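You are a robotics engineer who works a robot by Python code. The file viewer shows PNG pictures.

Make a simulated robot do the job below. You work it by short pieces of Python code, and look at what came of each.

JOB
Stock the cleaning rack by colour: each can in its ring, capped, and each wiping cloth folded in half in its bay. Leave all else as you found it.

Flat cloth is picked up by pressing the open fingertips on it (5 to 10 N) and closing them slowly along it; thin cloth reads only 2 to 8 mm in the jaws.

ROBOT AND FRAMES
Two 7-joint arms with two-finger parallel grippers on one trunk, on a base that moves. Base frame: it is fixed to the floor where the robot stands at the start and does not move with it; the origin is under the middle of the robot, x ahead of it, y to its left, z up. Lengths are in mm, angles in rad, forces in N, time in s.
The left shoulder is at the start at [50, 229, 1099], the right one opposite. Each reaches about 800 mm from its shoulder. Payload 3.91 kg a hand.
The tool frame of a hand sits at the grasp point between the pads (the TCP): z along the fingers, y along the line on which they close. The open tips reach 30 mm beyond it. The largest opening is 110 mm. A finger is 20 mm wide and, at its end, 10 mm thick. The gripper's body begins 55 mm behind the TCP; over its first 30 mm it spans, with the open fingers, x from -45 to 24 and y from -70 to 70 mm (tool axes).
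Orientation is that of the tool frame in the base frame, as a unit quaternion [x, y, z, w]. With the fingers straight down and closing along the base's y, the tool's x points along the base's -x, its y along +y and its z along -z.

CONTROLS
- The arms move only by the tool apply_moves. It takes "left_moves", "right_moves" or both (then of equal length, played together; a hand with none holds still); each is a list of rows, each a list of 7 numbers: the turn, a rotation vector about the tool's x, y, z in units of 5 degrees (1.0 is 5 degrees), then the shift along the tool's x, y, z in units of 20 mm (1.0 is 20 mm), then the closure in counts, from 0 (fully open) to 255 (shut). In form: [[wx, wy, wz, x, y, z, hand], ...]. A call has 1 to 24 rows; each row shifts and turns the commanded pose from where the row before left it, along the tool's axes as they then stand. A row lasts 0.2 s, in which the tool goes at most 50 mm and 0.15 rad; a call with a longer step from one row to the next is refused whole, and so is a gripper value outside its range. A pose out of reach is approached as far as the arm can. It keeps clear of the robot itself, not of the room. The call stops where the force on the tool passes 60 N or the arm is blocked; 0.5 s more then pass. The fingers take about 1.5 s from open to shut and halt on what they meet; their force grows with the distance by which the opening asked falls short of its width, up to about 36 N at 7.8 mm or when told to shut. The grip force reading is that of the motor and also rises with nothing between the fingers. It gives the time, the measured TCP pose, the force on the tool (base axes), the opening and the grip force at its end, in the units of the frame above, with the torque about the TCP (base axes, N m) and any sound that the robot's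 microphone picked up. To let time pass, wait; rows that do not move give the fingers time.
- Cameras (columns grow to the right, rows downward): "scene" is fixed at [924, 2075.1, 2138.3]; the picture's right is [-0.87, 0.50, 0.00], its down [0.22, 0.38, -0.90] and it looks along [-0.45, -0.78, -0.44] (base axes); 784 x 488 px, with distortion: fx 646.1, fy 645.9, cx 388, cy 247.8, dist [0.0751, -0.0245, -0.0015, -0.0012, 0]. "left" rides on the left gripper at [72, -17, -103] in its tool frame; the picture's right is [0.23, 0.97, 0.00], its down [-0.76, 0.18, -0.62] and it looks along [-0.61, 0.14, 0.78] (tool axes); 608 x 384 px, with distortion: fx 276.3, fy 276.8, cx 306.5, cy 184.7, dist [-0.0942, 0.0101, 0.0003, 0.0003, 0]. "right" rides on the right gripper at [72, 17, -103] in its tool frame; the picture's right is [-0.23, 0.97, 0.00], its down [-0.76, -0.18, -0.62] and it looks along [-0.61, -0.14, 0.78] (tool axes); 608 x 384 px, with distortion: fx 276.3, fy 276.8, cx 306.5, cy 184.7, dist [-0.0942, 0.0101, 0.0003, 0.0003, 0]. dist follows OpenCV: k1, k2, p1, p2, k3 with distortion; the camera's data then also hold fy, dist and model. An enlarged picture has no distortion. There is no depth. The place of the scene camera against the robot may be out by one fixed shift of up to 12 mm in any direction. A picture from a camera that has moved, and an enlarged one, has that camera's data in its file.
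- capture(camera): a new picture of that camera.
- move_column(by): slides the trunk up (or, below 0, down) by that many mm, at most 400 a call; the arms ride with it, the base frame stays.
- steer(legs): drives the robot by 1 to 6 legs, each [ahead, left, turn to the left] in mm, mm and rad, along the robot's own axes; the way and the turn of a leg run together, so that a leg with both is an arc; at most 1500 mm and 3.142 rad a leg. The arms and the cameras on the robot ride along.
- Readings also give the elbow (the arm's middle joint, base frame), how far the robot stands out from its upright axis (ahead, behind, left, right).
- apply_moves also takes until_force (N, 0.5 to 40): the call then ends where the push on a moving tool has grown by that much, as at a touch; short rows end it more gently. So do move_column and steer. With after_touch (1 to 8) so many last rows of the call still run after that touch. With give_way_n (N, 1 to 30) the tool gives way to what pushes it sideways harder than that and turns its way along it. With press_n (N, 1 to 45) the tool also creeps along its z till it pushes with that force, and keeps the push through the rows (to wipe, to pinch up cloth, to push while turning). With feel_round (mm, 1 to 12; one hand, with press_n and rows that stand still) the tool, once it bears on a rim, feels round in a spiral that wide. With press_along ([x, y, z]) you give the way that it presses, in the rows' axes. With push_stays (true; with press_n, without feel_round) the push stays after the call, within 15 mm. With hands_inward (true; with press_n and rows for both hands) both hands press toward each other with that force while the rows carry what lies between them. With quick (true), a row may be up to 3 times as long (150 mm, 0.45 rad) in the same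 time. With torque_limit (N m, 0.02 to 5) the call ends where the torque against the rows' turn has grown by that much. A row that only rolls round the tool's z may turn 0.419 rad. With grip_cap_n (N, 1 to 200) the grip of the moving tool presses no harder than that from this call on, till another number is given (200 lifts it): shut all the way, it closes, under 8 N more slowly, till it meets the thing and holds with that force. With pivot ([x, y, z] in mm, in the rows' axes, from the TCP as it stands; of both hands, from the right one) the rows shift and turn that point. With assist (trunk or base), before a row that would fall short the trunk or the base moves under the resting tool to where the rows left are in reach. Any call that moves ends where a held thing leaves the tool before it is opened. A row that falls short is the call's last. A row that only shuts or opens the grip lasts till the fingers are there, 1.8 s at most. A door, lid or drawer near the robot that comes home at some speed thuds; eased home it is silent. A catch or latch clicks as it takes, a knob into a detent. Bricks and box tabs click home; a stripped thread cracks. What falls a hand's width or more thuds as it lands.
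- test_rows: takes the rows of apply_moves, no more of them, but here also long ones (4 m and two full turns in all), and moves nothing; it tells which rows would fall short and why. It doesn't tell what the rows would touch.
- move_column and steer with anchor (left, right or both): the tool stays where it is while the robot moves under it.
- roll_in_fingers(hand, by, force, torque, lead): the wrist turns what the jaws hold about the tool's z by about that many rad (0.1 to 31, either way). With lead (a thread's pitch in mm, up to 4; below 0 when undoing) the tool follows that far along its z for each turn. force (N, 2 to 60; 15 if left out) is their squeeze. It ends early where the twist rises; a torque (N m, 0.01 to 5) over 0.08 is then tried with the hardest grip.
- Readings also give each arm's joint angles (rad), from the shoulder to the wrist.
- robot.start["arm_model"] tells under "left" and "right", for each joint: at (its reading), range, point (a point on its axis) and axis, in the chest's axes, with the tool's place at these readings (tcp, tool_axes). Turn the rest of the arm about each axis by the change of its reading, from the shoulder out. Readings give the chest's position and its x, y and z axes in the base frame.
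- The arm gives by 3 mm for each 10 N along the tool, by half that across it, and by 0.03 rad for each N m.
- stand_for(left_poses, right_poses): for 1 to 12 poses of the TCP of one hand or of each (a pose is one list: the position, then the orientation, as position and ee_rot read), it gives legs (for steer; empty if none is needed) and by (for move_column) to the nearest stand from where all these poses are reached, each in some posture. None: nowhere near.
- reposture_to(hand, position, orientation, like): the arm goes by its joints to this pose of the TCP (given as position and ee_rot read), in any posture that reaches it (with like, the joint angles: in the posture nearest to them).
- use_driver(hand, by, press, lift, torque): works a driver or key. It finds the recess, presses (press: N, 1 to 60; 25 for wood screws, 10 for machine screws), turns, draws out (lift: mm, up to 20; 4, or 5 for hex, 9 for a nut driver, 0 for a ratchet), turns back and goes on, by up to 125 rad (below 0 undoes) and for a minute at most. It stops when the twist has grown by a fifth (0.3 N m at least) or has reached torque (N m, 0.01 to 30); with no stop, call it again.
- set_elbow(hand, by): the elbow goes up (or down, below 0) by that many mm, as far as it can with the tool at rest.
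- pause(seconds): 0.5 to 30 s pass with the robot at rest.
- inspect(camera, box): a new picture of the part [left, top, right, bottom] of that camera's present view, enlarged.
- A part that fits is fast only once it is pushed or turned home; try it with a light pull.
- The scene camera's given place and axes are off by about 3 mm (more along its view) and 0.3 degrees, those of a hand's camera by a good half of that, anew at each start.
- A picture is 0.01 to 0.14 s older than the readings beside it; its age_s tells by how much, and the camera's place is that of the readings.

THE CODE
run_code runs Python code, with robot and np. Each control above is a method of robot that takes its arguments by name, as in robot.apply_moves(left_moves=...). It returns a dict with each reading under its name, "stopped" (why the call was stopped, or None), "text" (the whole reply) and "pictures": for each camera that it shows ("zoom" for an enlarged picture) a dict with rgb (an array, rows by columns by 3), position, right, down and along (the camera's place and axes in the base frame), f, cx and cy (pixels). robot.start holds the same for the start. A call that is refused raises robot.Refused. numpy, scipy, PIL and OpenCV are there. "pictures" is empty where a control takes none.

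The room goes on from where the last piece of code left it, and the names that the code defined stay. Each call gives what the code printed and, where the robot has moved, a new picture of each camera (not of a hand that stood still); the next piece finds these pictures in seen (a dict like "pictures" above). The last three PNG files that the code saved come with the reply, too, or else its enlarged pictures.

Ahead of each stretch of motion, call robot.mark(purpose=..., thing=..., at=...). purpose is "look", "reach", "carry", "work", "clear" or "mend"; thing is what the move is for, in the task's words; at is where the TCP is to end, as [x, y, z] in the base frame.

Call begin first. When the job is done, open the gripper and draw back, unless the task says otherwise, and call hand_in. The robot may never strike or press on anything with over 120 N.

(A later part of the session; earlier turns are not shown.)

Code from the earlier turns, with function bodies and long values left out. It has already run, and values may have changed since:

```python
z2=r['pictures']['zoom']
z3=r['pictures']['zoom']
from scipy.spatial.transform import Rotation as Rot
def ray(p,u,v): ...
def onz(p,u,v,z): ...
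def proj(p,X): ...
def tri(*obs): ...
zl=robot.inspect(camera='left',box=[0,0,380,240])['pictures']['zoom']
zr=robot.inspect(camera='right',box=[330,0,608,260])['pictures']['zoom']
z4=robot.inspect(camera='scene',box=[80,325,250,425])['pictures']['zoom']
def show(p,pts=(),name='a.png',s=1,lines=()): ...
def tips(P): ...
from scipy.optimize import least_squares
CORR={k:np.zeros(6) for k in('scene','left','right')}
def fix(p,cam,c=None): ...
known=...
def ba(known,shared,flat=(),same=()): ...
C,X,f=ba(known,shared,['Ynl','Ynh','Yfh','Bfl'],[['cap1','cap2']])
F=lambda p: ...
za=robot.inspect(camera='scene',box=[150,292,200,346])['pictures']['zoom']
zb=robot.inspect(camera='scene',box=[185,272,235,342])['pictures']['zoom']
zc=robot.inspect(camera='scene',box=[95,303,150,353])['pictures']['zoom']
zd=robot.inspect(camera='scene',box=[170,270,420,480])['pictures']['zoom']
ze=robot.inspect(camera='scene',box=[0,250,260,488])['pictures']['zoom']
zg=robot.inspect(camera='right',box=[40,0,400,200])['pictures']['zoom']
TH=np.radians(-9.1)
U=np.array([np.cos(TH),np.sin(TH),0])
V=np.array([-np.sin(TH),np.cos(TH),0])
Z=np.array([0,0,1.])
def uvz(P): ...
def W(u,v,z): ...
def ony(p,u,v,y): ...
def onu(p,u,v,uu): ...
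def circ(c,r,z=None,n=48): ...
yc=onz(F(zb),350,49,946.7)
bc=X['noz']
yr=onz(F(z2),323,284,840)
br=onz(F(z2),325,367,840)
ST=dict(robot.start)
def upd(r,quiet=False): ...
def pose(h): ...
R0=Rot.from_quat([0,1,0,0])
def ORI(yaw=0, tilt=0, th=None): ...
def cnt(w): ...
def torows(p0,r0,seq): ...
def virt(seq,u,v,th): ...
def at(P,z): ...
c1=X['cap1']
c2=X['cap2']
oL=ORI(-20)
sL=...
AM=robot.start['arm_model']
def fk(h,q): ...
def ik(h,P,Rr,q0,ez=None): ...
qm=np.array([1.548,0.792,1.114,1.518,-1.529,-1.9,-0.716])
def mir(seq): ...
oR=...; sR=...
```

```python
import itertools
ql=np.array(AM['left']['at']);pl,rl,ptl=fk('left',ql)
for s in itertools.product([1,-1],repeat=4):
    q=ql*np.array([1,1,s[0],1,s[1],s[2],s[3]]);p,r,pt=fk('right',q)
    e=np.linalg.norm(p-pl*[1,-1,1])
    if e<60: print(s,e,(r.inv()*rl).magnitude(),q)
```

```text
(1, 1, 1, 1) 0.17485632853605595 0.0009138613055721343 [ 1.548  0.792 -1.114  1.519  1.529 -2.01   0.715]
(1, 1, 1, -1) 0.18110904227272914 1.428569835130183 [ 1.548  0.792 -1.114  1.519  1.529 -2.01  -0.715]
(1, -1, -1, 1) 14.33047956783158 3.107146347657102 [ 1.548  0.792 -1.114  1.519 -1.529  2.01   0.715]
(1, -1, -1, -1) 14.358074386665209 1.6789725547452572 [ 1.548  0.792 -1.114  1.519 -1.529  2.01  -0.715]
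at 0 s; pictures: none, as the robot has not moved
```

```python
qm=np.array([1.548,0.792,-1.114,1.518,1.529,-1.9,0.716])
for P,yaw in[((360,-230,1020-1099),10),((330,-200,1010-1099),20),((277,-42,1000-1099),20),((277,-42,905-1099),20),((572,-53,1000-1099),20)]:
    for ez in(0,50): print(P,ez,ik('right',np.array(P),ORI(yaw,0,0),qm,ez))
for d in(70,):
  for v0 in(250,314,380):
    a=[(W(563,314+d+40,950),ORI(-45),50),(W(563,314+d,900),ORI(-90),50),(W(563,314+d,832),ORI(-90),50),(W(600,314+d,960),ORI(-90,20),0),(W(830,314+d,940),ORI(-90,35),0),(W(750,314+d,845),ORI(-90,35),0)]
    print(d,v0,robot.test_rows(left_moves=torows(*pose('left'),virt(a,200,v0,TH)))['text'])
    for p,r,w in virt(a,200,v0,TH)[2:]: print(ik('left',p-[0,0,1099],r,qm,-30))
```

```text
(360, -230, -79) 0 (array([ 1.523,  0.995, -1.112,  2.135,  1.781, -1.936,  0.999]), np.float64(0.00036119146446493013), array([ 233.975, -479.312,   -0.007]))
(360, -230, -79) 50 (array([ 1.854,  1.043, -1.5  ,  2.135,  1.864, -1.757,  0.951]), np.float64(0.00047860423549946253), array([ 216.127, -486.735,   49.777]))
(330, -200, -89) 0 (array([ 1.527,  0.948, -1.131,  2.251,  1.813, -1.898,  0.988]), np.float64(0.00038395623296395945), array([ 245.679, -470.273,   -0.013]))
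(330, -200, -89) 50 (array([ 1.833,  0.995, -1.476,  2.251,  1.882, -1.722,  0.937]), np.float64(0.0004690755874614326), array([ 228.541, -478.291,   49.805]))
(277, -42, -99) 0 (array([ 1.547,  0.357, -1.208,  2.217,  1.772, -1.866,  1.537]), np.float64(0.0006148317570336389), array([ 347.083, -319.802,    0.015]))
(277, -42, -99) 50 (array([ 1.729,  0.406, -1.37 ,  2.217,  1.847, -1.69 ,  1.494]), np.float64(0.0005579598554732025), array([ 338.284, -333.413,   49.938]))
(277, -42, -194) 0 (array([ 1.571,  0.414, -1.587,  2.269,  1.561, -1.558,  1.506]), np.float64(0.0006669624339714867), array([ 341.822, -335.506,   -0.102]))
(277, -42, -194) 50 (array([ 1.753,  0.398, -1.743,  2.269,  1.636, -1.386,  1.501]), np.float64(0.0007183886948915829), array([ 339.113, -331.149,   49.83 ]))
(572, -53, -99) 0 (array([ 1.545,  0.113, -1.15 ,  0.969,  1.303, -1.896,  0.457]), np.float64(0.0010202988933558138), array([ 360.186, -245.971,    0.106]))
(572, -53, -99) 50 (array([ 1.731,  0.155, -1.545,  0.97 ,  1.673, -1.702,  0.474]), np.float64(0.0008465225466429035), array([ 355.33 , -257.256,   49.788]))
70 250 every row is in reach
(array([ 1.458,  0.735, -1.715,  2.109,  1.385, -1.426, -0.177]), np.float64(0.0005341379794769166), array([291.38 , 422.193, -30.127]))
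(array([ 1.422,  0.736, -1.263,  2.236,  1.257, -1.759, -0.159]), np.float64(0.0004319790705106823), array([290.663, 423.109, -29.968]))
(array([ 1.452,  0.511, -1.404,  1.464,  0.956, -1.31 , -0.589]), np.float64(0.0006343887457828252), array([328.48 , 363.343, -29.934]))
(array([ 1.47 ,  0.631, -1.756,  1.784,  0.823, -1.165, -0.2  ]), np.float64(0.0005609149293273186), array([310.234, 395.946, -30.055]))
70 314 every row is in reach
(array([ 1.474,  0.516, -1.726,  2.016,  1.406, -1.425, -0.053]), np.float64(0.00045498906544576696), array([327.722, 364.863, -30.123]))
(array([ 1.445,  0.506, -1.303,  2.137,  1.229, -1.806, -0.037]), np.float64(0.0003082484206488784), array([328.912, 362.438, -29.958]))
(array([ 1.46 ,  0.34 , -1.413,  1.373,  0.92 , -1.349, -0.519]), np.float64(0.000668825650415319), array([347.305, 313.914, -29.912]))
(array([ 1.48 ,  0.441, -1.767,  1.697,  0.833, -1.221, -0.113]), np.float64(0.000498460849572005), array([337.109, 343.722, -30.046]))
70 380 every row is in reach
(array([ 1.481,  0.296, -1.727,  1.876,  1.433, -1.423,  0.025]), np.float64(0.00042035645673538593), array([350.74 , 300.718, -30.123]))
(array([ 1.456,  0.28 , -1.33 ,  1.992,  1.195, -1.834,  0.036]), np.float64(0.0002522054259607436), array([351.838, 296.027, -29.943]))
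(array([ 1.464,  0.148, -1.411,  1.226,  0.886, -1.372, -0.481]), np.float64(0.0008401779614797012), array([358.081, 255.245, -29.88 ]))
(array([ 1.486,  0.24 , -1.774,  1.56 ,  0.861, -1.255, -0.06 ]), np.float64(0.0004852071001602009), array([354.314, 283.649, -30.041]))
at 0 s; pictures: scene
```

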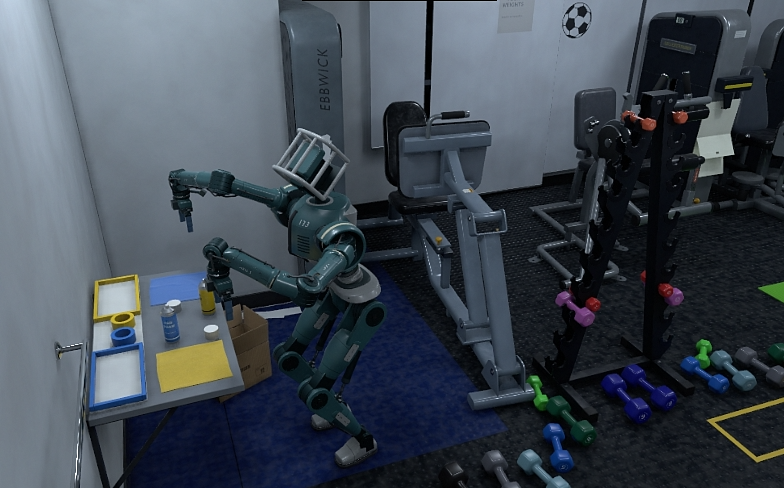

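```python
Pt=np.array([340,-240,1030.]);Rt=ORI(10,0,0)
qt,e,el=ik('right',Pt-[0,0,1099],Rt,qm,25);print(qt,e,el)
q0=np.array(ST['right_joint angles'])
for s in np.linspace(0,1,11):
    p,r,pts=fk('right',q0+(qt-q0)*s);print(round(s,1),p+[0,0,1099],r.apply([0,0,1]),pts[5]+[0,0,1099])
```

```text
[ 1.686  1.082 -1.25   2.192  1.872 -1.877  0.992] 0.00040502364734341874 [ 210.61  -493.741   24.9  ]
0.0 [ 418.82  -511.539 1000.612] [ 0.    -0.001 -1.   ] [ 418.742 -511.414 1190.612]
0.1 [ 325.09  -660.562 1072.116] [-0.014 -0.487 -0.873] [ 327.672 -568.042 1238.048]
0.2 [ 190.932 -740.519 1197.35 ] [-0.251 -0.828 -0.502] [ 238.536 -583.216 1292.688]
0.3 [  63.879 -719.372 1354.686] [-0.543 -0.839  0.03 ] [ 166.963 -559.871 1348.923]
0.4 [  -3.404 -600.229 1503.565] [-0.675 -0.492  0.551] [ 124.739 -506.789 1398.929]
0.5 [  19.434 -423.511 1596.185] [-0.516  0.07   0.854] [ 117.368 -436.77  1433.91 ]
0.6 [ 121.999 -250.594 1596.792] [-0.11   0.597  0.794] [ 142.929 -364.047 1445.827]
0.7 [ 255.894 -136.833 1499.762] [0.333 0.867 0.371] [ 192.523 -301.498 1429.267]
0.8 [ 358.938 -108.283 1335.844] [ 0.561  0.79  -0.248] [ 252.232 -258.268 1382.946]
0.9 [ 387.824 -154.461 1160.764] [ 0.43   0.441 -0.788] [ 306.175 -238.281 1310.455]
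1.0 [ 340. -240. 1030.] [-0. -0. -1.] [ 339.959 -239.954 1220.   ]
at 0 s; pictures: none, as the robot has not moved
```

```python
robot.mark(purpose='reach',thing='yellow can',at=list(Pt))
try:
    r=upd(robot.reposture_to(hand='right',position=list(map(float,Pt)),orientation=list(map(float,Rt.as_quat())),like=list(map(float,qt))))
except robot.Refused as e: print('refused',e)
```

```text
refused it found no way there; nothing moved
at 0 s; pictures: scene
```

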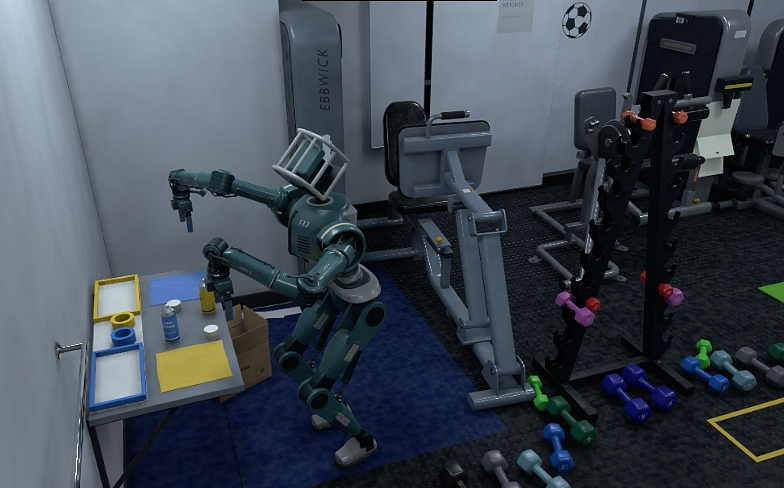

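```python
from scipy.optimize import minimize
def fkfast(h):
    m=AM[h];P=np.array(m['point']);A=np.array(m['axis']);A/=np.linalg.norm(A,axis=1)[:,None];at0=np.array(m['at']);T=np.array(m['tcp']);TA=np.array(m['tool_axes']).T
    Ks=[np.array([[0,-a[2],a[1]],[a[2],0,-a[0]],[-a[1],a[0],0]]) for a in A]
    def f(Q):
        Q=np.atleast_2d(Q);n=len(Q);R=np.tile(np.eye(3),(n,1,1));t=np.zeros((n,3));pts=[]
        for i in range(7):
            pts.append(R@P[i]+t);d=(Q[:,i]-at0[i])[:,None,None]
            Ri=np.eye(3)+np.sin(d)*Ks[i]+(1-np.cos(d))*(Ks[i]@Ks[i])
            t=t+np.einsum('nij,nj->ni',R,P[i]-Ri@P[i]);R=R@Ri
        return R@T+t,R@TA,pts
    return f
fR=fkfast('right');ss=np.linspace(0,1,13)[:,None]
def path(qm_): return np.vstack([q0+(qm_-q0)*ss,qm_+(qt-qm_)*ss[1:]])
def cost(qm_):
    Q=path(qm_);p,R,pts=fR(Q);p=p+[0,0,1099];el=pts[3]+[0,0,1099];wr=pts[5]+[0,0,1099]
    L=np.linalg.norm(np.diff(p,axis=0),axis=1).sum()+60*np.linalg.norm(np.diff(Q,axis=0),axis=1).sum()
    pen=lambda x:(np.maximum(x,0)**2).sum()
    return L+pen(995-p[:,2])+pen(900-el[:,2])+pen(el[:,1]+230)+pen(p[:,1]+230)+pen(980-wr[:,2])+pen(320-p[:,0])
rg=np.array(AM['right']['range']);best=None
for k in range(6):
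    s=minimize(cost,np.array([.7,.5,0,1.5,1.4,0,1.4])+np.random.randn(7)*.25*(k>0),bounds=[(a+.15,b-.15) for a,b in rg],method='L-BFGS-B')
    print(s.fun,s.x)
    if best is None or s.fun<best.fun:best=s
qmid=best.x;p,R,pts=fR(path(qmid))
for i in range(0,25,2):print(p[i]+[0,0,1099],R[i][:,2],pts[3][i]+[0,0,1099])
```

```text
1665.1683868456798 [ 0.804  0.663  0.9    0.797  2.163 -1.857  1.342]
1665.1683868455261 [ 0.804  0.663  0.9    0.797  2.163 -1.857  1.342]
1665.168387236803 [ 0.804  0.663  0.9    0.797  2.163 -1.857  1.342]
1665.1683872645563 [ 0.804  0.663  0.9    0.797  2.163 -1.857  1.342]
1665.1683871546832 [ 0.804  0.663  0.9    0.797  2.163 -1.857  1.342]
1665.1683968870466 [ 0.804  0.664  0.9    0.797  2.163 -1.857  1.342]
[ 418.82  -511.539 1000.612] [ 0.    -0.001 -1.   ] [ 324.258 -231.238 1244.891]
[ 427.255 -673.992 1007.831] [ 0.077 -0.595 -0.8  ] [ 345.505 -269.047 1186.06 ]
[ 422.249 -783.873 1082.867] [ 0.091 -0.962 -0.259] [ 349.949 -305.745 1124.435]
[ 432.542 -805.013 1176.531] [ 0.174 -0.908  0.381] [ 337.862 -340.818 1065.266]
[ 458.99  -746.245 1226.078] [ 0.335 -0.472  0.815] [ 311.135 -373.828 1013.331]
[ 471.035 -651.697 1198.929] [0.435 0.128 0.891] [ 272.991 -404.414  972.468]
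[ 435.532 -572.093 1110.85 ] [0.337 0.641 0.689] [ 227.592 -432.287  945.244]
[ 453.282 -482.333 1192.912] [0.285 0.901 0.327] [ 241.839 -444.155  983.195]
[ 453.253 -385.373 1227.761] [ 0.233  0.968 -0.098] [ 248.317 -454.566 1019.662]
[ 441.001 -302.294 1215.548] [ 0.19   0.849 -0.493] [ 247.606 -464.248 1053.023]
[ 419.315 -248.471 1167.212] [ 0.144  0.6   -0.787] [ 240.491 -473.805 1082.056]
[ 386.893 -229.371 1099.616] [ 0.083  0.294 -0.952] [ 227.849 -483.609 1105.885]
[ 340. -240. 1030.] [-0. -0. -1.] [ 210.61  -493.741 1123.9  ]
at 0 s; pictures: none, as the robot has not moved
```

```python
def dev(p):
    a,b=p[0],p[-1];d=b-a;t=np.clip((p-a)@d/(d@d),0,1);return np.linalg.norm(p-a-t[:,None]*d,axis=1)
def cost2(qm_):
    p,R,pts=fR(path(qm_));return cost(qm_)+(np.maximum(dev(p[:13])-170,0)**2).sum()+(np.maximum(dev(p[12:])-170,0)**2).sum()
best=None
for k in range(6):
    s=minimize(cost2,np.array([.7,.5,0,1.5,1.4,0,1.4])+np.random.randn(7)*.3*(k>0),bounds=[(a+.15,b-.15) for a,b in rg],method='L-BFGS-B')
    print(s.fun,s.x)
    if best is None or s.fun<best.fun:best=s
qmid=best.x;p,R,pts=fR(path(qmid))
for i in range(0,25,2):print(p[i]+[0,0,1099],R[i][:,2],pts[3][i]+[0,0,1099])
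```

```text
1699.7945308743215 [ 0.638  0.969  0.665  0.559  2.605 -1.627  1.338]
1699.7945301797304 [ 0.638  0.969  0.665  0.559  2.605 -1.627  1.338]
1699.7945298894667 [ 0.638  0.969  0.665  0.559  2.605 -1.627  1.338]
1699.7945335143195 [ 0.638  0.969  0.665  0.559  2.605 -1.627  1.338]
1699.7945310529522 [ 0.638  0.969  0.665  0.559  2.605 -1.627  1.337]
1699.7945298831237 [ 0.638  0.969  0.665  0.559  2.605 -1.627  1.338]
[ 418.82  -511.539 1000.612] [ 0.    -0.001 -1.   ] [ 324.258 -231.238 1244.891]
[ 422.868 -690.208 1007.268] [ 0.093 -0.586 -0.805] [ 345.232 -284.801 1177.935]
[ 406.075 -813.668 1082.98 ] [ 0.085 -0.959 -0.272] [ 341.501 -335.92  1109.076]
[ 408.605 -846.293 1173.993] [ 0.16  -0.923  0.351] [ 314.814 -383.188 1047.953]
[ 430.814 -805.76  1216.595] [ 0.339 -0.546  0.766] [ 270.461 -425.452 1002.518]
[ 436.387 -738.764 1190.369] [ 0.491 -0.045  0.87 ] [ 216.223 -461.818  977.876]
[ 394.145 -684.055 1124.693] [0.511 0.398 0.762] [ 161.015 -491.625  975.676]
[ 443.56  -565.258 1188.711] [0.434 0.77  0.468] [ 182.65  -491.611  999.281]
[ 461.152 -443.217 1209.569] [0.297 0.953 0.058] [ 198.889 -491.311 1024.643]
[ 452.419 -340.283 1190.772] [ 0.156  0.915 -0.371] [ 209.627 -491.086 1050.693]
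[ 425.283 -270.818 1144.313] [ 0.051  0.69  -0.723] [ 214.967 -491.262 1076.461]
[ 386.486 -238.981 1085.902] [-0.001  0.354 -0.935] [ 215.169 -492.093 1101.103]
[ 340. -240. 1030.] [-0. -0. -1.] [ 210.61  -493.741 1123.9  ]
at 0 s; pictures: none, as the robot has not moved
```

```python
L=lambda a:list(map(float,a))
pm,rm,_=fk('right',qmid);pm=pm+[0,0,1099]
robot.mark(purpose='reach',thing='yellow can',at=L(Pt))
try:
    r=upd(robot.reposture_to(hand='right',position=L(pm),orientation=L(rm.as_quat()),like=L(qmid)),True)
    print(r['t'],r['stopped'],r['right_joint angles'])
    if not r['stopped'] and r['right_joint angles'][5]<0:
        r=upd(robot.reposture_to(hand='right',position=L(Pt),orientation=L(Rt.as_quat()),like=L(qt)))
except robot.Refused as e: print('refused',e)
```

```text
refused it found no way there; nothing moved
at 0 s; pictures: scene
```

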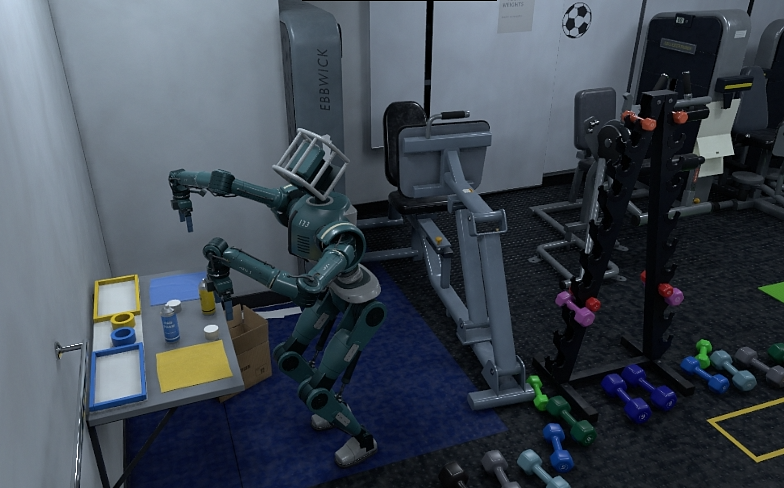

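```python
def pathN(x):
    K=[q0]+list(x.reshape(-1,7))+[qt];return [a+(b-a)*ss for a,b in zip(K[:-1],K[1:])]
def devT(p): return np.linalg.norm(p-(p[0]+(p[-1]-p[0])*ss),axis=1)
def cost3(x,lim=140):
    c=0;pen=lambda x:(np.maximum(x,0)**2).sum()
    for Q in pathN(x):
        p,R,pts=fR(Q);p=p+[0,0,1099];el=pts[3]+[0,0,1099];wr=pts[5]+[0,0,1099]
        c+=np.linalg.norm(np.diff(p,axis=0),axis=1).sum()+60*np.linalg.norm(np.diff(Q,axis=0),axis=1).sum()+100*np.linalg.norm(np.diff(R,axis=0).reshape(-1,9),axis=1).sum()
        c+=pen(990-p[:,2])+pen(880-el[:,2])+pen(el[:,1]+230)+pen(p[:,1]+230)+pen(960-wr[:,2])+pen(320-p[:,0])+pen(devT(p)-lim)+pen((R[:,2,2]-.3)*200)
    return c
sol={}
for n in(1,2):
    best=None
    for k in range(5):
        x0=np.concatenate([np.array([.9,.5,0,1.2,1.4,0,1.4])+np.random.randn(7)*.3*(k>0) for i in range(n)])
        s=minimize(cost3,x0,bounds=[(a+.15,b-.15) for a,b in rg]*n,method='L-BFGS-B')
        if best is None or s.fun<best.fun:best=s
    print(n,best.fun,best.x.reshape(-1,7));sol[n]=best.x
    for Q in pathN(best.x):
        p,R,pts=fR(Q);print('dev',devT(p).max())
        for i in range(0,13,3):print(p[i]+[0,0,1099],R[i][:,2],pts[3][i]+[0,0,1099])
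```

```text
1 46710.773833071944 [[-0.03   1.483  0.401  0.219  2.712 -1.103  1.059]]
dev 232.00972207829338
[ 418.82  -511.539 1000.612] [ 0.    -0.001 -1.   ] [ 324.258 -231.238 1244.891]
[ 363.939 -793.502  988.812] [-0.059 -0.775 -0.629] [ 336.748 -348.431 1094.783]
[ 343.031 -917.803 1076.635] [ 0.137 -0.981  0.141] [ 244.224 -445.901  990.664]
[ 359.04  -916.18  1068.146] [ 0.692 -0.647  0.32 ] [ 123.882 -511.464  992.884]
[ 292.482 -886.162 1060.446] [ 0.963 -0.264 -0.047] [  67.785 -538.5   1079.063]
dev 200.41845718810663
[ 292.482 -886.162 1060.446] [ 0.963 -0.264 -0.047] [  67.785 -538.5   1079.063]
[ 446.231 -692.336 1045.199] [ 0.896  0.403 -0.183] [  91.011 -533.497 1053.141]
[ 489.191 -462.009 1051.578] [ 0.432  0.792 -0.431] [ 133.075 -523.861 1047.436]
[ 429.331 -293.953 1049.301] [-0.006  0.604 -0.797] [ 178.966 -510.244 1071.204]
[ 340. -240. 1030.] [-0. -0. -1.] [ 210.61  -493.741 1123.9  ]
2 2355.1376745593857 [[ 1.001 -0.053  1.041  1.19   0.868  0.521  1.592]
 [ 0.209  1.021  0.529  1.147  1.999 -1.561  0.807]]
dev 109.28497754994739
[ 418.82  -511.539 1000.612] [ 0.    -0.001 -1.   ] [ 324.258 -231.238 1244.891]
[ 397.298 -600.321  991.15 ] [-0.209 -0.42  -0.883] [ 352.287 -232.227 1170.544]
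[ 405.71  -658.646 1010.315] [-0.302 -0.763 -0.571] [ 360.549 -232.326 1091.618]
[ 456.975 -674.842 1023.704] [-0.182 -0.964 -0.193] [ 348.526 -231.533 1013.083]
[ 537.187 -644.09   992.949] [ 0.14  -0.987  0.076] [ 316.833 -229.889  939.926]
dev 111.26659676519738
[ 537.187 -644.09   992.949] [ 0.14  -0.987  0.076] [ 316.833 -229.889  939.926]
[ 553.181 -698.95  1008.529] [ 0.548 -0.796  0.256] [ 273.876 -310.849  899.788]
[ 556.491 -685.514 1023.709] [ 0.886 -0.362  0.291] [ 213.918 -385.873  886.805]
[ 526.13  -624.69  1013.441] [0.976 0.204 0.081] [ 150.793 -449.898  905.223]
[ 444.122 -559.537  989.969] [ 0.683  0.682 -0.261] [  98.705 -498.679  952.693]
dev 125.89943066811735
[ 444.122 -559.537  989.969] [ 0.683  0.682 -0.261] [  98.705 -498.679  952.693]
[ 476.508 -415.113 1040.48 ] [ 0.382  0.804 -0.455] [ 152.167 -496.675  978.934]
[ 452.102 -302.673 1063.072] [ 0.139  0.689 -0.711] [ 190.773 -494.663 1020.836]
[ 399.322 -243.57  1054.307] [ 0.018  0.387 -0.922] [ 210.634 -493.477 1071.588]
[ 340. -240. 1030.] [-0. -0. -1.] [ 210.61  -493.741 1123.9  ]
at 0 s; pictures: none, as the robot has not moved
```

```python
robot.mark(purpose='reach',thing='yellow can',at=L(Pt))
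try:
    for q in list(sol[2].reshape(-1,7))+[qt]:
        pm,rm,_=fk('right',q);pm=pm+ST['chest position']
        r=upd(robot.reposture_to(hand='right',position=L(pm),orientation=L(rm.as_quat()),like=L(q)),True)
        print(r['t'],r['stopped'],r['right_joint angles'],q)
        if r['stopped'] or np.abs(np.array(r['right_joint angles'])-q).max()>.7: break
    print(r['text'])
except robot.Refused as e: print('refused',e)
```

```text
2.6 None [1.103, -0.098, 1.222, 1.18, 0.515, 0.452, 1.796] [ 1.001 -0.053  1.041  1.19   0.868  0.521  1.592]
6.7 None [0.15, 1.08, 0.475, 1.141, 2.103, -1.503, 0.77] [ 0.209  1.021  0.529  1.147  1.999 -1.561  0.807]
10.0 None [1.653, 1.077, -1.215, 2.192, 1.864, -1.894, 0.997] [ 1.686  1.082 -1.25   2.192  1.872 -1.877  0.992]
t: 10.0
left_position: [498.8, 274.8, 1040.3]
left_ee_rot: [0.0, 1.0, 0.0, 0.0]
left_contact_force: [-0.4, 0.7, 0.0]
left_torque: [0.01, 0.0, 0.0]
left_gripper_width: 109.8
left_grasp_force: 0.0
left_joint angles: [1.543, 0.789, -1.105, 1.518, 1.524, -2.016, 0.714]
left_elbow: [279.7, 436.7, 1102.5]
right_position: [339.6, -240.8, 1029.3]
right_ee_rot: [-0.087, 0.996, -0.001, -0.002]
right_contact_force: [-0.3, 0.4, 0.0]
right_torque: [0.01, -0.03, -0.03]
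right_gripper_width: 110.0
right_grasp_force: 0.1
right_joint angles: [1.653, 1.077, -1.215, 2.192, 1.864, -1.894, 0.997]
right_elbow: [213.4, -491.6, 1123.2]
trunk travel left (down, up): [-319.0, 184.0]
robot x, y, heading: [-1.2, 3.7, 0.005]
stands out: [547.0, 295.0, 509.0, 559.0]
chest position: [0.2, -0.7, 1099.0]
chest axes: [[1.0, 0.0, 0.0001], [0.0, 1.0, 0.0], [-0.0001, 0.0, 1.0]]
at 10 s; pictures: scene, right
```

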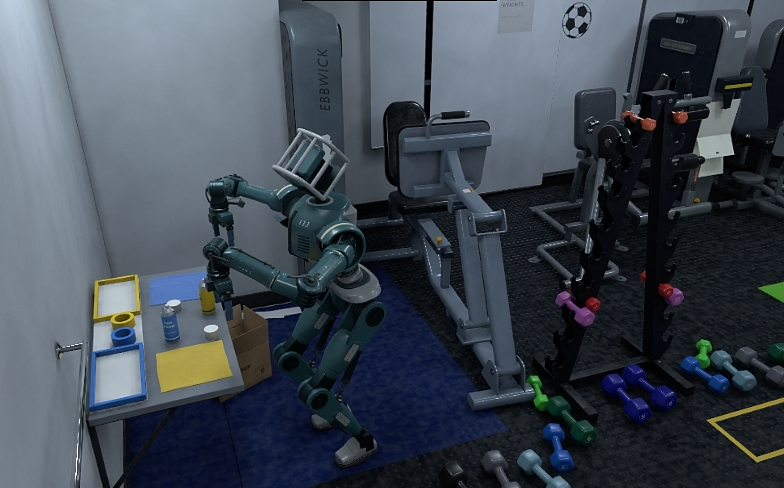

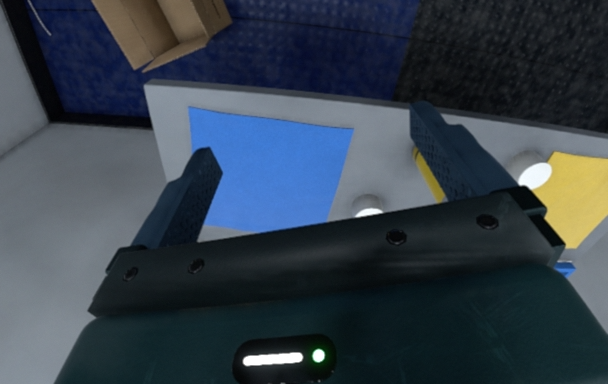

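```python
zr2=robot.inspect(camera='right',box=[130,70,410,247])['pictures']['zoom']
zr3=robot.inspect(camera='right',box=[400,110,608,242])['pictures']['zoom']
robot.mark(purpose='reach',thing='cans',at=L(W(699,318,1040)))
r=upd(robot.steer(legs=[[202.8,27.0,float(TH)]]))
```

```text
t: 11.5
left_position: [743.5, 201.0, 1038.0]
left_ee_rot: [0.08, 0.997, 0.0, -0.003]
left_contact_force: [1.1, 0.2, 0.6]
left_torque: [-0.02, 0.05, -0.01]
left_gripper_width: 109.8
left_grasp_force: 0.1
left_joint angles: [1.543, 0.789, -1.105, 1.517, 1.525, -2.016, 0.714]
left_elbow: [553.0, 398.4, 1101.1]
right_position: [504.1, -281.3, 1028.7]
right_ee_rot: [-0.007, 1.0, 0.0, -0.003]
right_contact_force: [0.0, 0.2, -1.4]
right_torque: [-0.02, 0.03, 0.02]
right_gripper_width: 110.0
right_grasp_force: 0.1
right_joint angles: [1.653, 1.077, -1.213, 2.189, 1.866, -1.894, 0.993]
right_elbow: [335.7, -509.2, 1119.9]
trunk travel left (down, up): [-319.0, 184.0]
robot x, y, heading: [207.8, 9.4, -0.156]
stands out: [550.0, 295.0, 509.0, 558.0]
chest position: [206.3, 10.4, 1098.2]
chest axes: [[0.987, -0.1605, -0.0022], [0.1605, 0.987, -0.0004], [0.0023, 0.0001, 1.0]]
at 11 s; pictures: scene, right, left, 040_zoom.png, 041_zoom.png
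```

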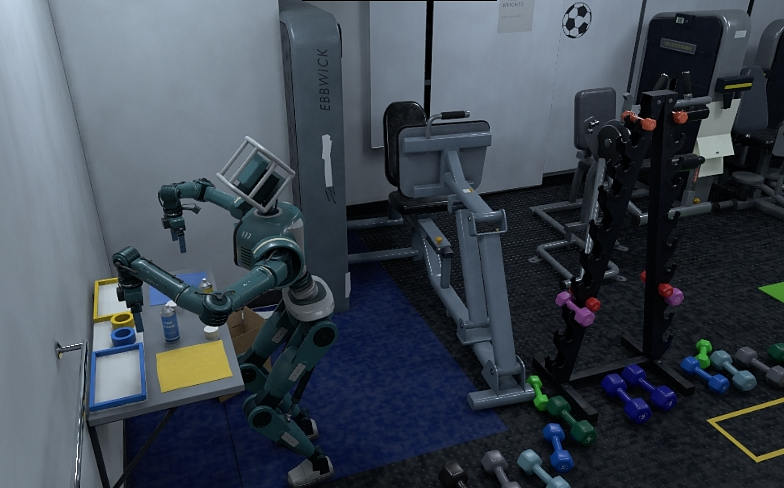

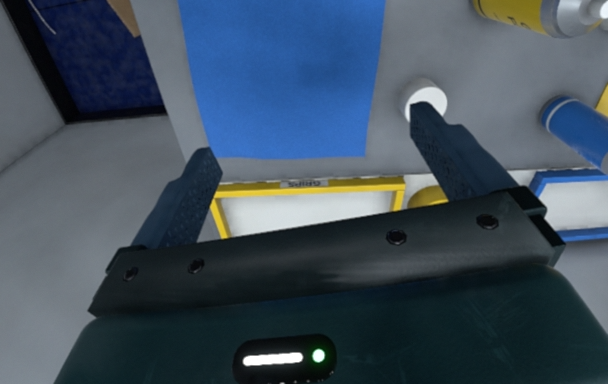

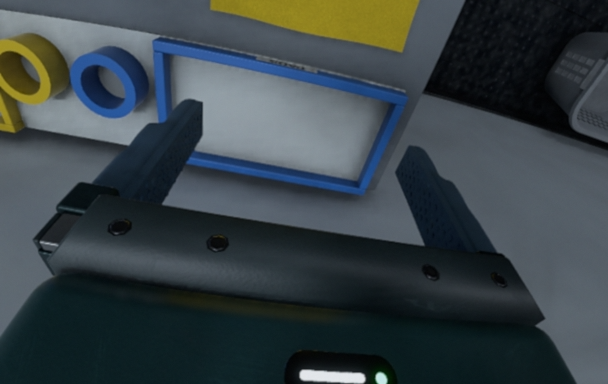

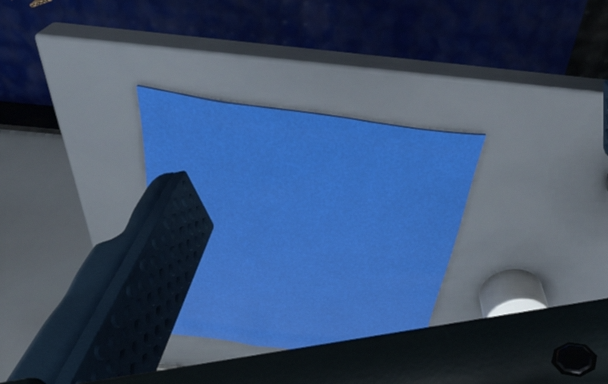

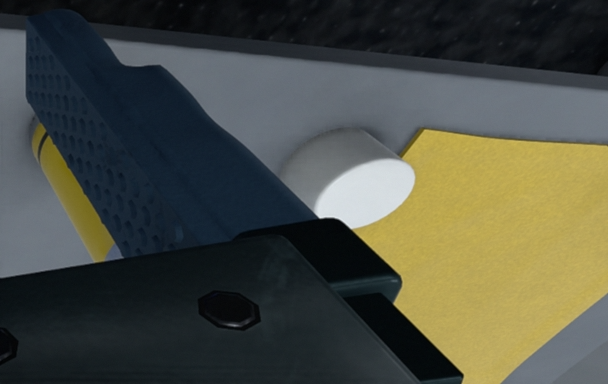

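```python
S1=dict(seen)
zl2=robot.inspect(camera='left',box=[0,20,190,140])['pictures']['zoom']
zl3=robot.inspect(camera='left',box=[130,0,450,202])['pictures']['zoom']
zr4=robot.inspect(camera='right',box=[190,100,430,252])['pictures']['zoom']
zr5=robot.inspect(camera='right',box=[380,0,608,200])['pictures']['zoom']
zs1=robot.inspect(camera='scene',box=[95,290,175,350])['pictures']['zoom']
zs2=robot.inspect(camera='scene',box=[140,205,220,265])['pictures']['zoom']
show(fix(zl2,'left'),name='a.png',s=2,lines=[circ(yr,26.4),circ(yr,38.4),circ(br,26.4),circ(br,38.4)])
show(zl3,name='b.png',s=2);show(zr4,name='c.png',s=2)
```

```text
at 11 s; pictures: a.png, b.png, c.png
```

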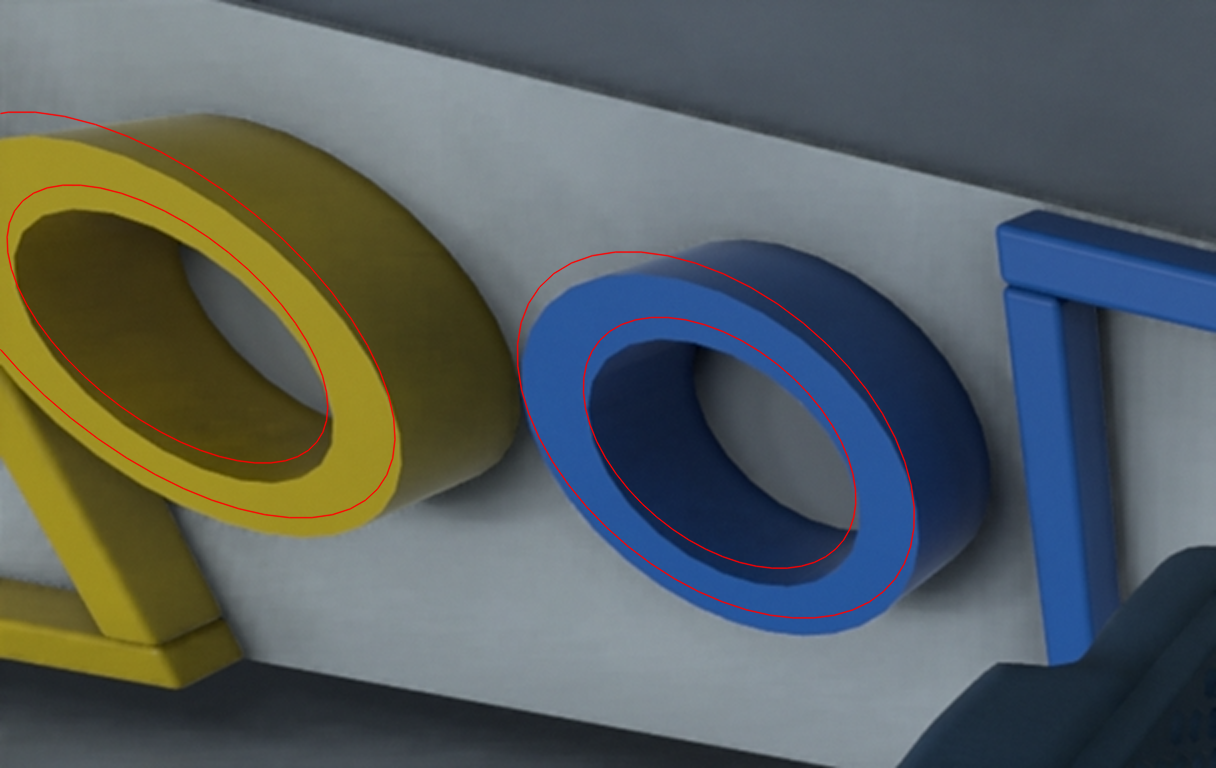

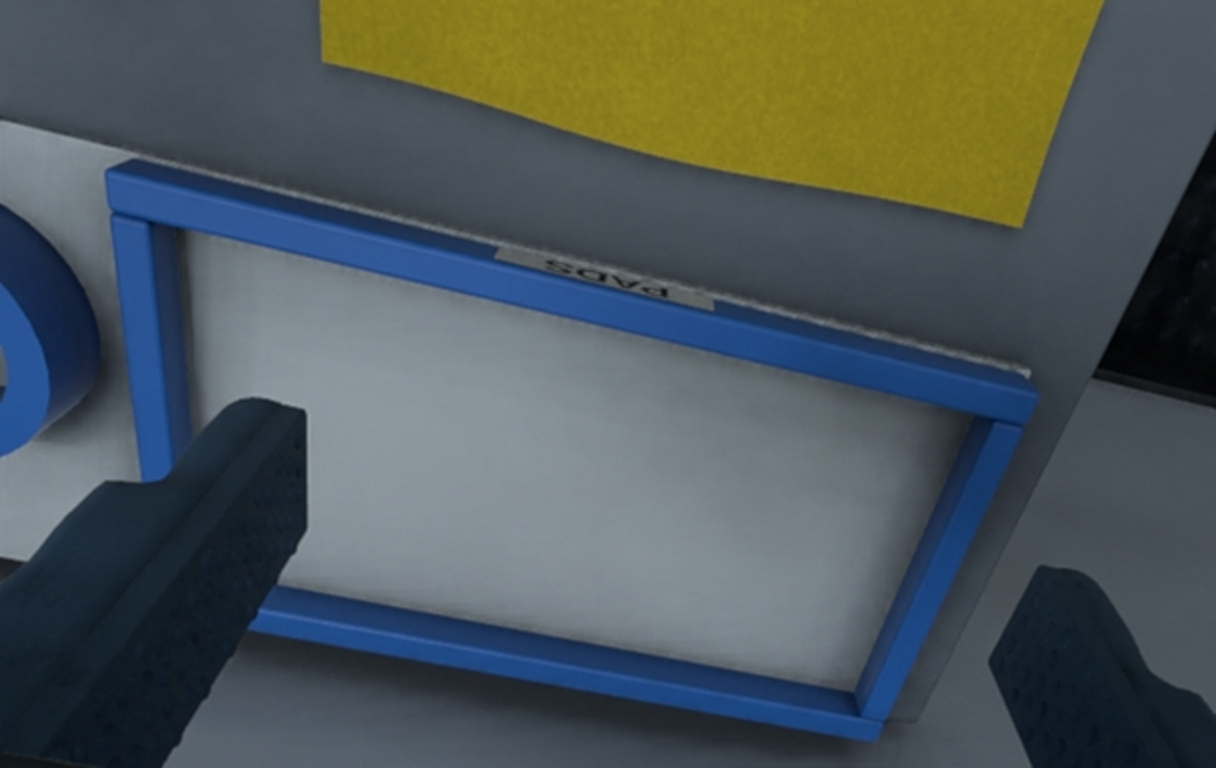

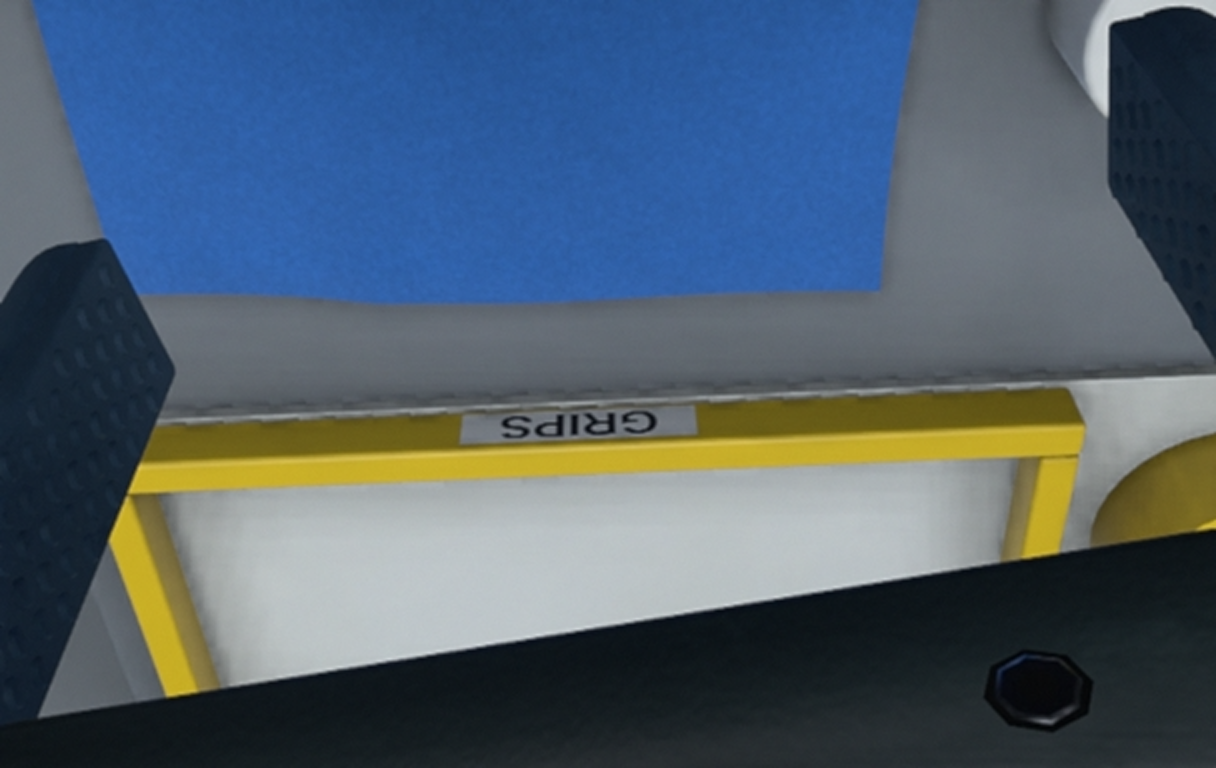

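```python
rr=robot.capture(camera='left');print(rr['text'][:300]);print(rr['pictures']['left']['position'],S1['left']['position'],zl2['position'],zl2['along'],rr['pictures']['left']['along'])
from scipy.ndimage import map_coordinates,gaussian_filter
def edgepts(p,C3,win=8,minG=4,mask=None):
    uv=proj(p,C3);t=np.roll(uv,-1,0)-np.roll(uv,1,0);n=np.stack([t[:,1],-t[:,0]],1);n/=np.linalg.norm(n,axis=1)[:,None]
    im=gaussian_filter(p['rgb'].astype(float),(0.8,0.8,0));H,Wd=im.shape[:2];s=np.arange(-win,win+.01,.25);out=[]
    for i in range(len(uv)):
        if mask is not None and not mask[i]: continue
        q=uv[i]+s[:,None]*n[i]
        if q.min()<1 or q[:,0].max()>Wd-2 or q[:,1].max()>H-2: continue
        v=np.stack([map_coordinates(im[...,c],[q[:,1],q[:,0]],order=1) for c in range(3)],1)
        g=np.linalg.norm(v[4:]-v[:-4],axis=1);k=g.argmax()
        if g[k]>minG and 0<k<len(g)-1: out.append(q[k+2])
    return np.array(out)
def circres(p,c,r,E):
    uv=proj(p,circ(c,r,n=120));d=((E[:,None]-uv[None])**2).sum(2);k=d.argmin(1)
    t=uv[(k+1)%120]-uv[k-1];n=np.stack([t[:,1],-t[:,0]],1);n/=np.linalg.norm(n,axis=1)[:,None]
    return ((E-uv[k])*n).sum(1)
def fitcirc(p,c,r,win=8,free_r=True,mask=None,it=2):
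    c=np.array(c,float)
    for j in range(it):
        E=edgepts(p,circ(c,r,n=72),win if j==0 else max(3,win/2),mask=mask)
        s=least_squares(lambda x:np.r_[circres(p,[x[0],x[1],c[2]],x[2],E),(x[2]-r)*(0.01 if free_r else 100)],[c[0],c[1],r],loss='cauchy',f_scale=1.)
        c[:2]=s.x[:2];r=s.x[2]
    return c,r,np.median(np.abs(s.fun)),len(E)
obs={}
for n,c in(('yr',yr),('br',br)):
    obs[n]=[]
    for cam,p,off in(('left',zl2,5*U),('scene',zc,0*U)):
        q=fix(p,cam);cs=[]
        for rad in(26.4,38.4):
            cc,r_,e,m=fitcirc(q,c+off,rad,6);print(n,cam,cc,r_,e,m);cs.append(cc)
        obs[n].append((cam,p,*proj(q,np.mean(cs,0))[0]))
def tipsR(h):
    P,R=pose(h);return [P+R.apply([dx,sy*dy,30]) for dx in(-10,10) for sy in(-1,1) for dy in(55,65)]
show(F(zs1),tipsR('left'),'a.png');show(F(zs2),tipsR('right'),'b.png')
show(fix(zr5,'right'),name='c.png',s=2,lines=[circ(yc,24.5,800),circ(yc,24.5,917),circ(yc,6,946.7),circ(bc,24.5,800),circ(c2,25)])
```

```text
taken
[ 669.2  196.7 1143.1] [ 669.2  196.7 1143.1] [ 669.2  196.7 1143.1] [ 0.619  0.041 -0.784] [ 0.619  0.041 -0.784]
yr left [ 765.254 -133.926  840.   ] 26.428089469547455 0.24458570726410617 72
yr left [ 765.193 -133.834  840.   ] 38.63488716845721 0.23027858689386188 55
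yr scene [ 761.137 -131.396  840.   ] 26.30411148870436 0.17693580988639368 72
yr scene [ 761.126 -131.365  840.   ] 38.47663059533795 0.20090073304395048 62
br left [781.943 -30.411 840.   ] 26.3690330247206 0.22004180934796758 72
br left [781.92  -30.408 840.   ] 38.59734071130428 0.22474331732168562 72
br scene [777.597 -28.371 840.   ] 26.292715754516536 0.2349278216205599 72
br scene [777.575 -28.396 840.   ] 38.44824494637528 0.22091580088022553 71
at 11 s; pictures: a.png, b.png, c.png
```

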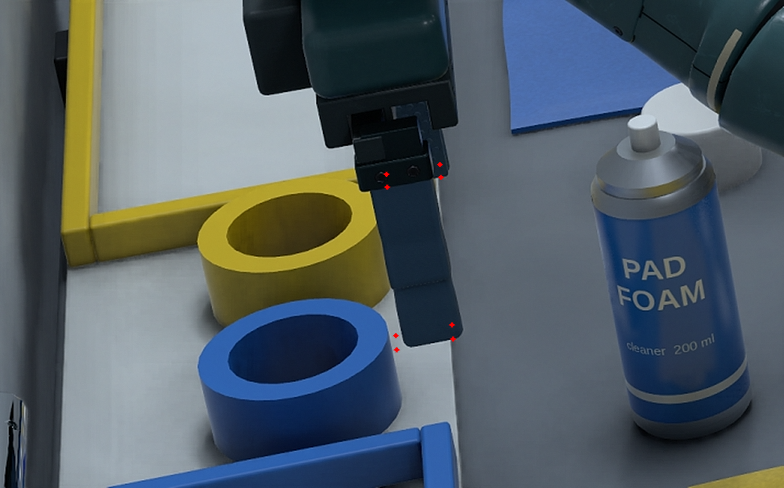

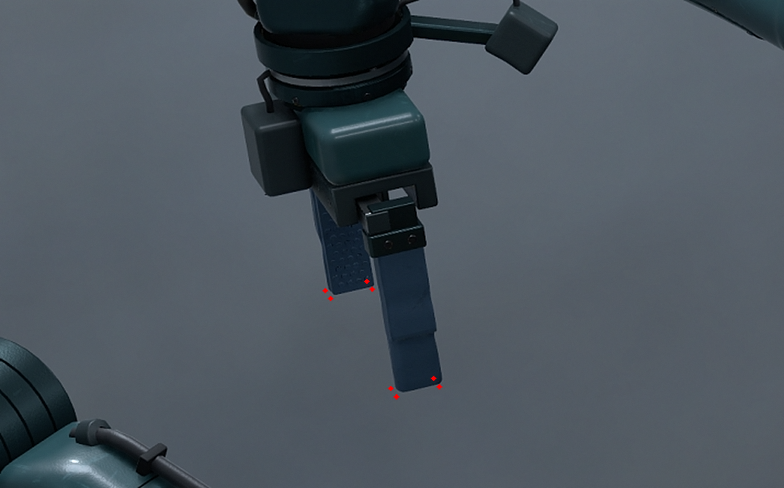

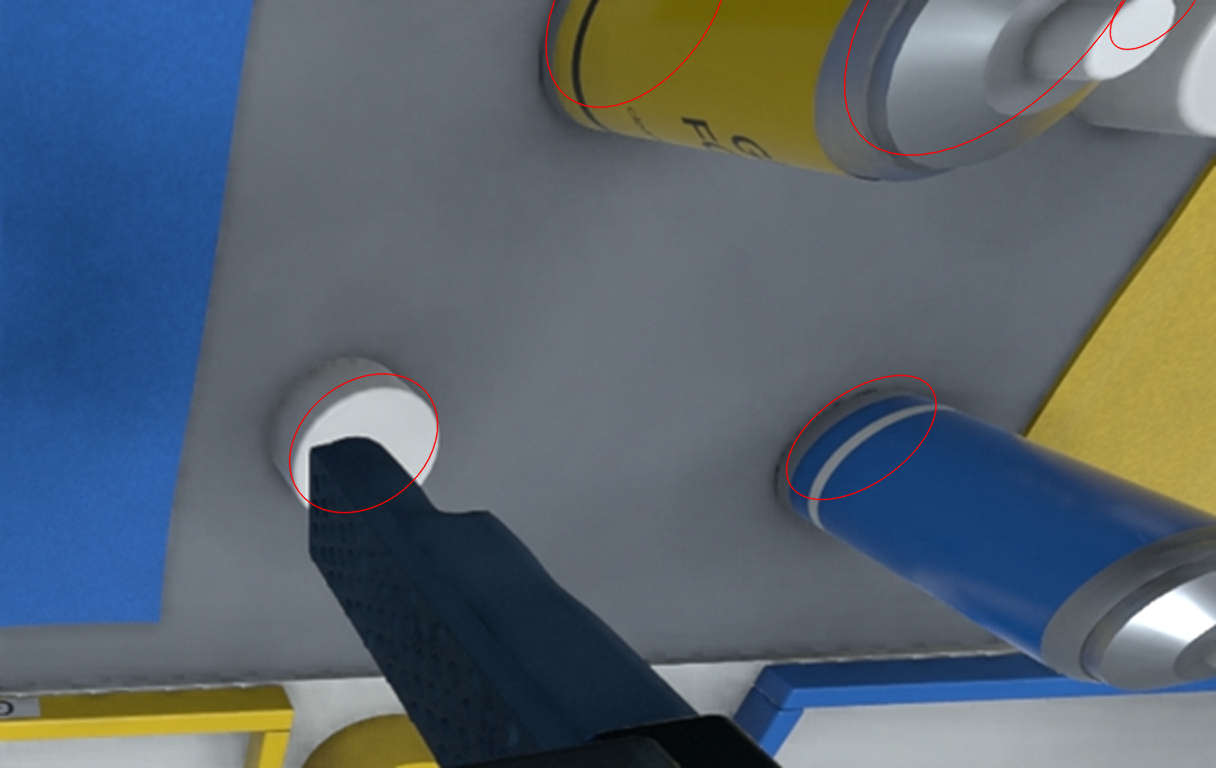

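```python
h2=lambda u,v:((u+.5)/2-.5,(v+.5)/2-.5)
old=[id(x) for x in(zl,zr,zr2,zr3)]
sh={'Ynl':[('scene',z4,651,80),('left',zl,316,45),('right',zr3,423,129)],'Ynh':[('scene',z4,703,250),('left',zl,573,151)],
'Yfh':[('scene',z4,372,324),('left',zl,490,322),('left',zl3,*h2(1022,228))],'Yfl':[('scene',z4,347,145),('left',zl3,*h2(323,62))],
'Bfl':[('scene',z2,472,75),('right',zr,222,277)],'Bfh':[('scene',z2,471,220),('right',zr4,*h2(881,290))],
'Bnl':[('right',zr,268,42),('right',zr2,138,86)],'Bnh':[('right',zr,571,36),('right',zr2,486,135)],
'cap1':[('scene',z3,503,344),('left',zl,238,68),('right',zr3,365,194)],'cap2':[('scene',z3,303,205),('right',zr,554,216)],
'noz':[('scene',z3,266,215),('left',zl,112,291)],'ynoz':[('scene',zb,350,49),('right',zr5,*h2(1129,39))],
'yr':obs['yr']+[('left',zl,60,296),('right',zr,505,349)],'br':obs['br'],
'bb_nl':[('scene',z4,283,91),('left',zl3,*h2(106,171))],'bb_nh':[('scene',z4,303,334),('left',zl3,*h2(1039,395))],'bb_fh':[('scene',z4,45,389),('left',zl3,*h2(876,742))],
'yb_nh':[('scene',z2,417,247),('right',zr4,*h2(1084,424))],'yb_fh':[('scene',z2,170,290),('left',zl2,*h2(179,689))]}
Lq,Lr=pose('left');Rq,Rr_=pose('right')
kn_new=[('scene',zs1,(433,343.5),Lq+Lr.apply([0,64,30]),3),('scene',zs2,(419,388.5),Rq+Rr_.apply([0,64,30]),3),('scene',zs2,(352,291),Rq+Rr_.apply([0,-55.5,30]),3)]
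names=list(sh);X0=np.concatenate([tri(*[(fix(p,c),u,v) for c,p,u,v in sh[n]])[0] for n in names])
def mv(p,o):
    Rz=Rot.from_rotvec(o[3:6]);q=dict(p);c0=np.array([100,0,1000.]);q['position']=Rz.apply(np.array(p['position'])-c0)+c0+o[:3]
    for k in('right','down','along'):q[k]=Rz.apply(np.array(p[k]))
    return q
def res(x):
    C={'scene':x[:6],'left':x[6:12],'right':x[12:18]};o=x[18:24];XX=dict(zip(names,x[24:].reshape(-1,3)));r=[]
    r+=list(C['scene'][:3]/9)+list(C['scene'][3:]/0.0055)+list(o/[5,5,1,.002,.002,.004])
    for k in('left','right'): r+=list(C[k][:3]/2)+list(C[k][3:]/0.0035)
    for c,p,uv,P,s in known:
        if c=='scene': P=mv({'position':P,'right':Z,'down':Z,'along':Z},o)['position']
        r+=list((proj(fix(p,c,C[c]),P)[0]-uv)/s)
    for c,p,uv,P,s in kn_new: r+=list((proj(fix(p,c,C[c]),P)[0]-uv)/s)
    for n in names:
        for c,p,u,v in sh[n]:
            q=fix(p,c,C[c]);q=mv(q,o) if id(p) in old else q
            r+=list((proj(q,XX[n])[0]-[u,v])/1.2)
    for g in [['Ynl','Ynh','Yfh','Yfl','Bfl','Bfh','Bnl','Bnh'],['cap1','cap2'],['noz','ynoz'],['yr','br'],['bb_nl','bb_nh','bb_fh','yb_nh','yb_fh']]:
        z=np.array([XX[n][2] for n in g]);r+=list((z-z.mean())/.5)
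    return np.array(r)
s=least_squares(res,np.r_[CORR['scene'],CORR['left'],CORR['right'],np.zeros(6),X0],x_scale='jac',loss='soft_l1')
np.set_printoptions(precision=4);print(s.x[:24].reshape(4,6));np.set_printoptions(precision=2)
X=dict(zip(names,s.x[24:].reshape(-1,3)))
for n in names:print(n,X[n],uvz(X[n]))
print(s.fun)
CORR.update(scene=s.x[:6],left=s.x[6:12],right=s.x[12:18])
```

```text
[[-11.1498   1.6719   4.5595  -0.0107   0.0022  -0.0003]
 [  0.2795  -0.4076   1.9106   0.0008   0.0008   0.0014]
 [  0.7796  -0.0453  -3.107    0.0028   0.0003   0.0016]
 [  3.6786   1.2776   0.307    0.0005  -0.0012  -0.0028]]
Ynl [487.18 126.57 803.56] [461.03 202.03 803.56]
Ynh [516.89 344.24 803.72] [455.94 421.65 803.72]
Yfh [734.02 312.42 803.97] [675.37 424.58 803.97]
Yfl [703.67  96.28 803.76] [679.58 206.36 803.76]
Bfl [ 606.85 -442.44  803.85] [ 669.19 -340.89  803.85]
Bfh [ 652.79 -228.51  803.95] [ 680.71 -122.39  803.95]
Bnl [ 393.14 -395.55  803.76] [ 450.75 -328.39  803.76]
Bnh [ 439.27 -182.5   803.79] [ 462.6  -110.73  803.79]
cap1 [508.97  83.85 833.57] [489.3  163.29 833.57]
cap2 [ 580.06 -154.86  833.67] [597.25 -61.18 833.67]
noz [634.27  40.71 947.59] [619.85 140.51 947.59]
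ynoz [474.62 -73.37 947.53] [480.25   2.62 947.53]
yr [ 764.04 -130.89  842.01] [775.12  -8.41 842.01]
br [780.86 -28.58 841.85] [775.55  95.28 841.85]
bb_nl [732.61  35.59 825.07] [717.76 151.01 825.07]
bb_nh [779.29 325.76 825.07] [717.96 444.92 825.07]
bb_fh [933.46 300.51 825.28] [874.18 444.36 825.28]
yb_nh [ 697.07 -176.95  825.1 ] [716.29 -64.48 825.1 ]
yb_fh [ 852.53 -202.76  825.27] [873.87 -65.37 825.27]
[-1.24  0.19  0.51 -1.95  0.4  -0.06  0.74  0.26  0.31  0.27 -0.61 -0.71  0.14 -0.2   0.96  0.23  0.21  0.41  0.39 -0.02 -1.55  0.81  0.09  0.46
 -0.31 -0.6  -0.58 -0.09 -0.5  -0.31 -0.24 -0.24  0.85 -0.2  -0.62  0.6   0.99  0.26  1.01  0.27  0.9   0.25 -1.    0.03 -1.34  0.31  0.93 -0.49
 -0.02 -0.26  0.16  0.13  0.52  1.   -1.55  0.31 -0.08  0.01 -0.82 -0.22  0.24 -0.47  0.    0.19 -0.13 -0.07  0.6   1.02 -0.31  0.39  0.69  1.
 -0.39 -0.71 -0.09 -0.28  0.04  0.28  0.07 -0.31 -0.14  0.74  0.08 -0.47  0.15  0.14 -0.09  0.11  0.18  0.56 -0.29  0.22  0.19 -0.08  0.02  0.12
  0.21 -0.39  0.18 -0.34  0.67  0.78 -1.44  0.74  0.13  0.03  0.01 -0.24 -0.41 -0.73  0.33 -0.25 -0.84 -0.31  0.37 -0.54  0.2   0.43 -0.37  0.04
 -0.09 -0.2   0.08 -0.05 -0.26  0.6  -0.14 -0.24 -0.48 -0.15  0.36 -0.08  0.12  0.32 -0.07 -0.02 -0.1   0.1   0.06 -0.06  0.16 -0.16 -0.18 -0.18
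  0.24 -0.11  0.22]
at 11 s; pictures: none, as the robot has not moved
```

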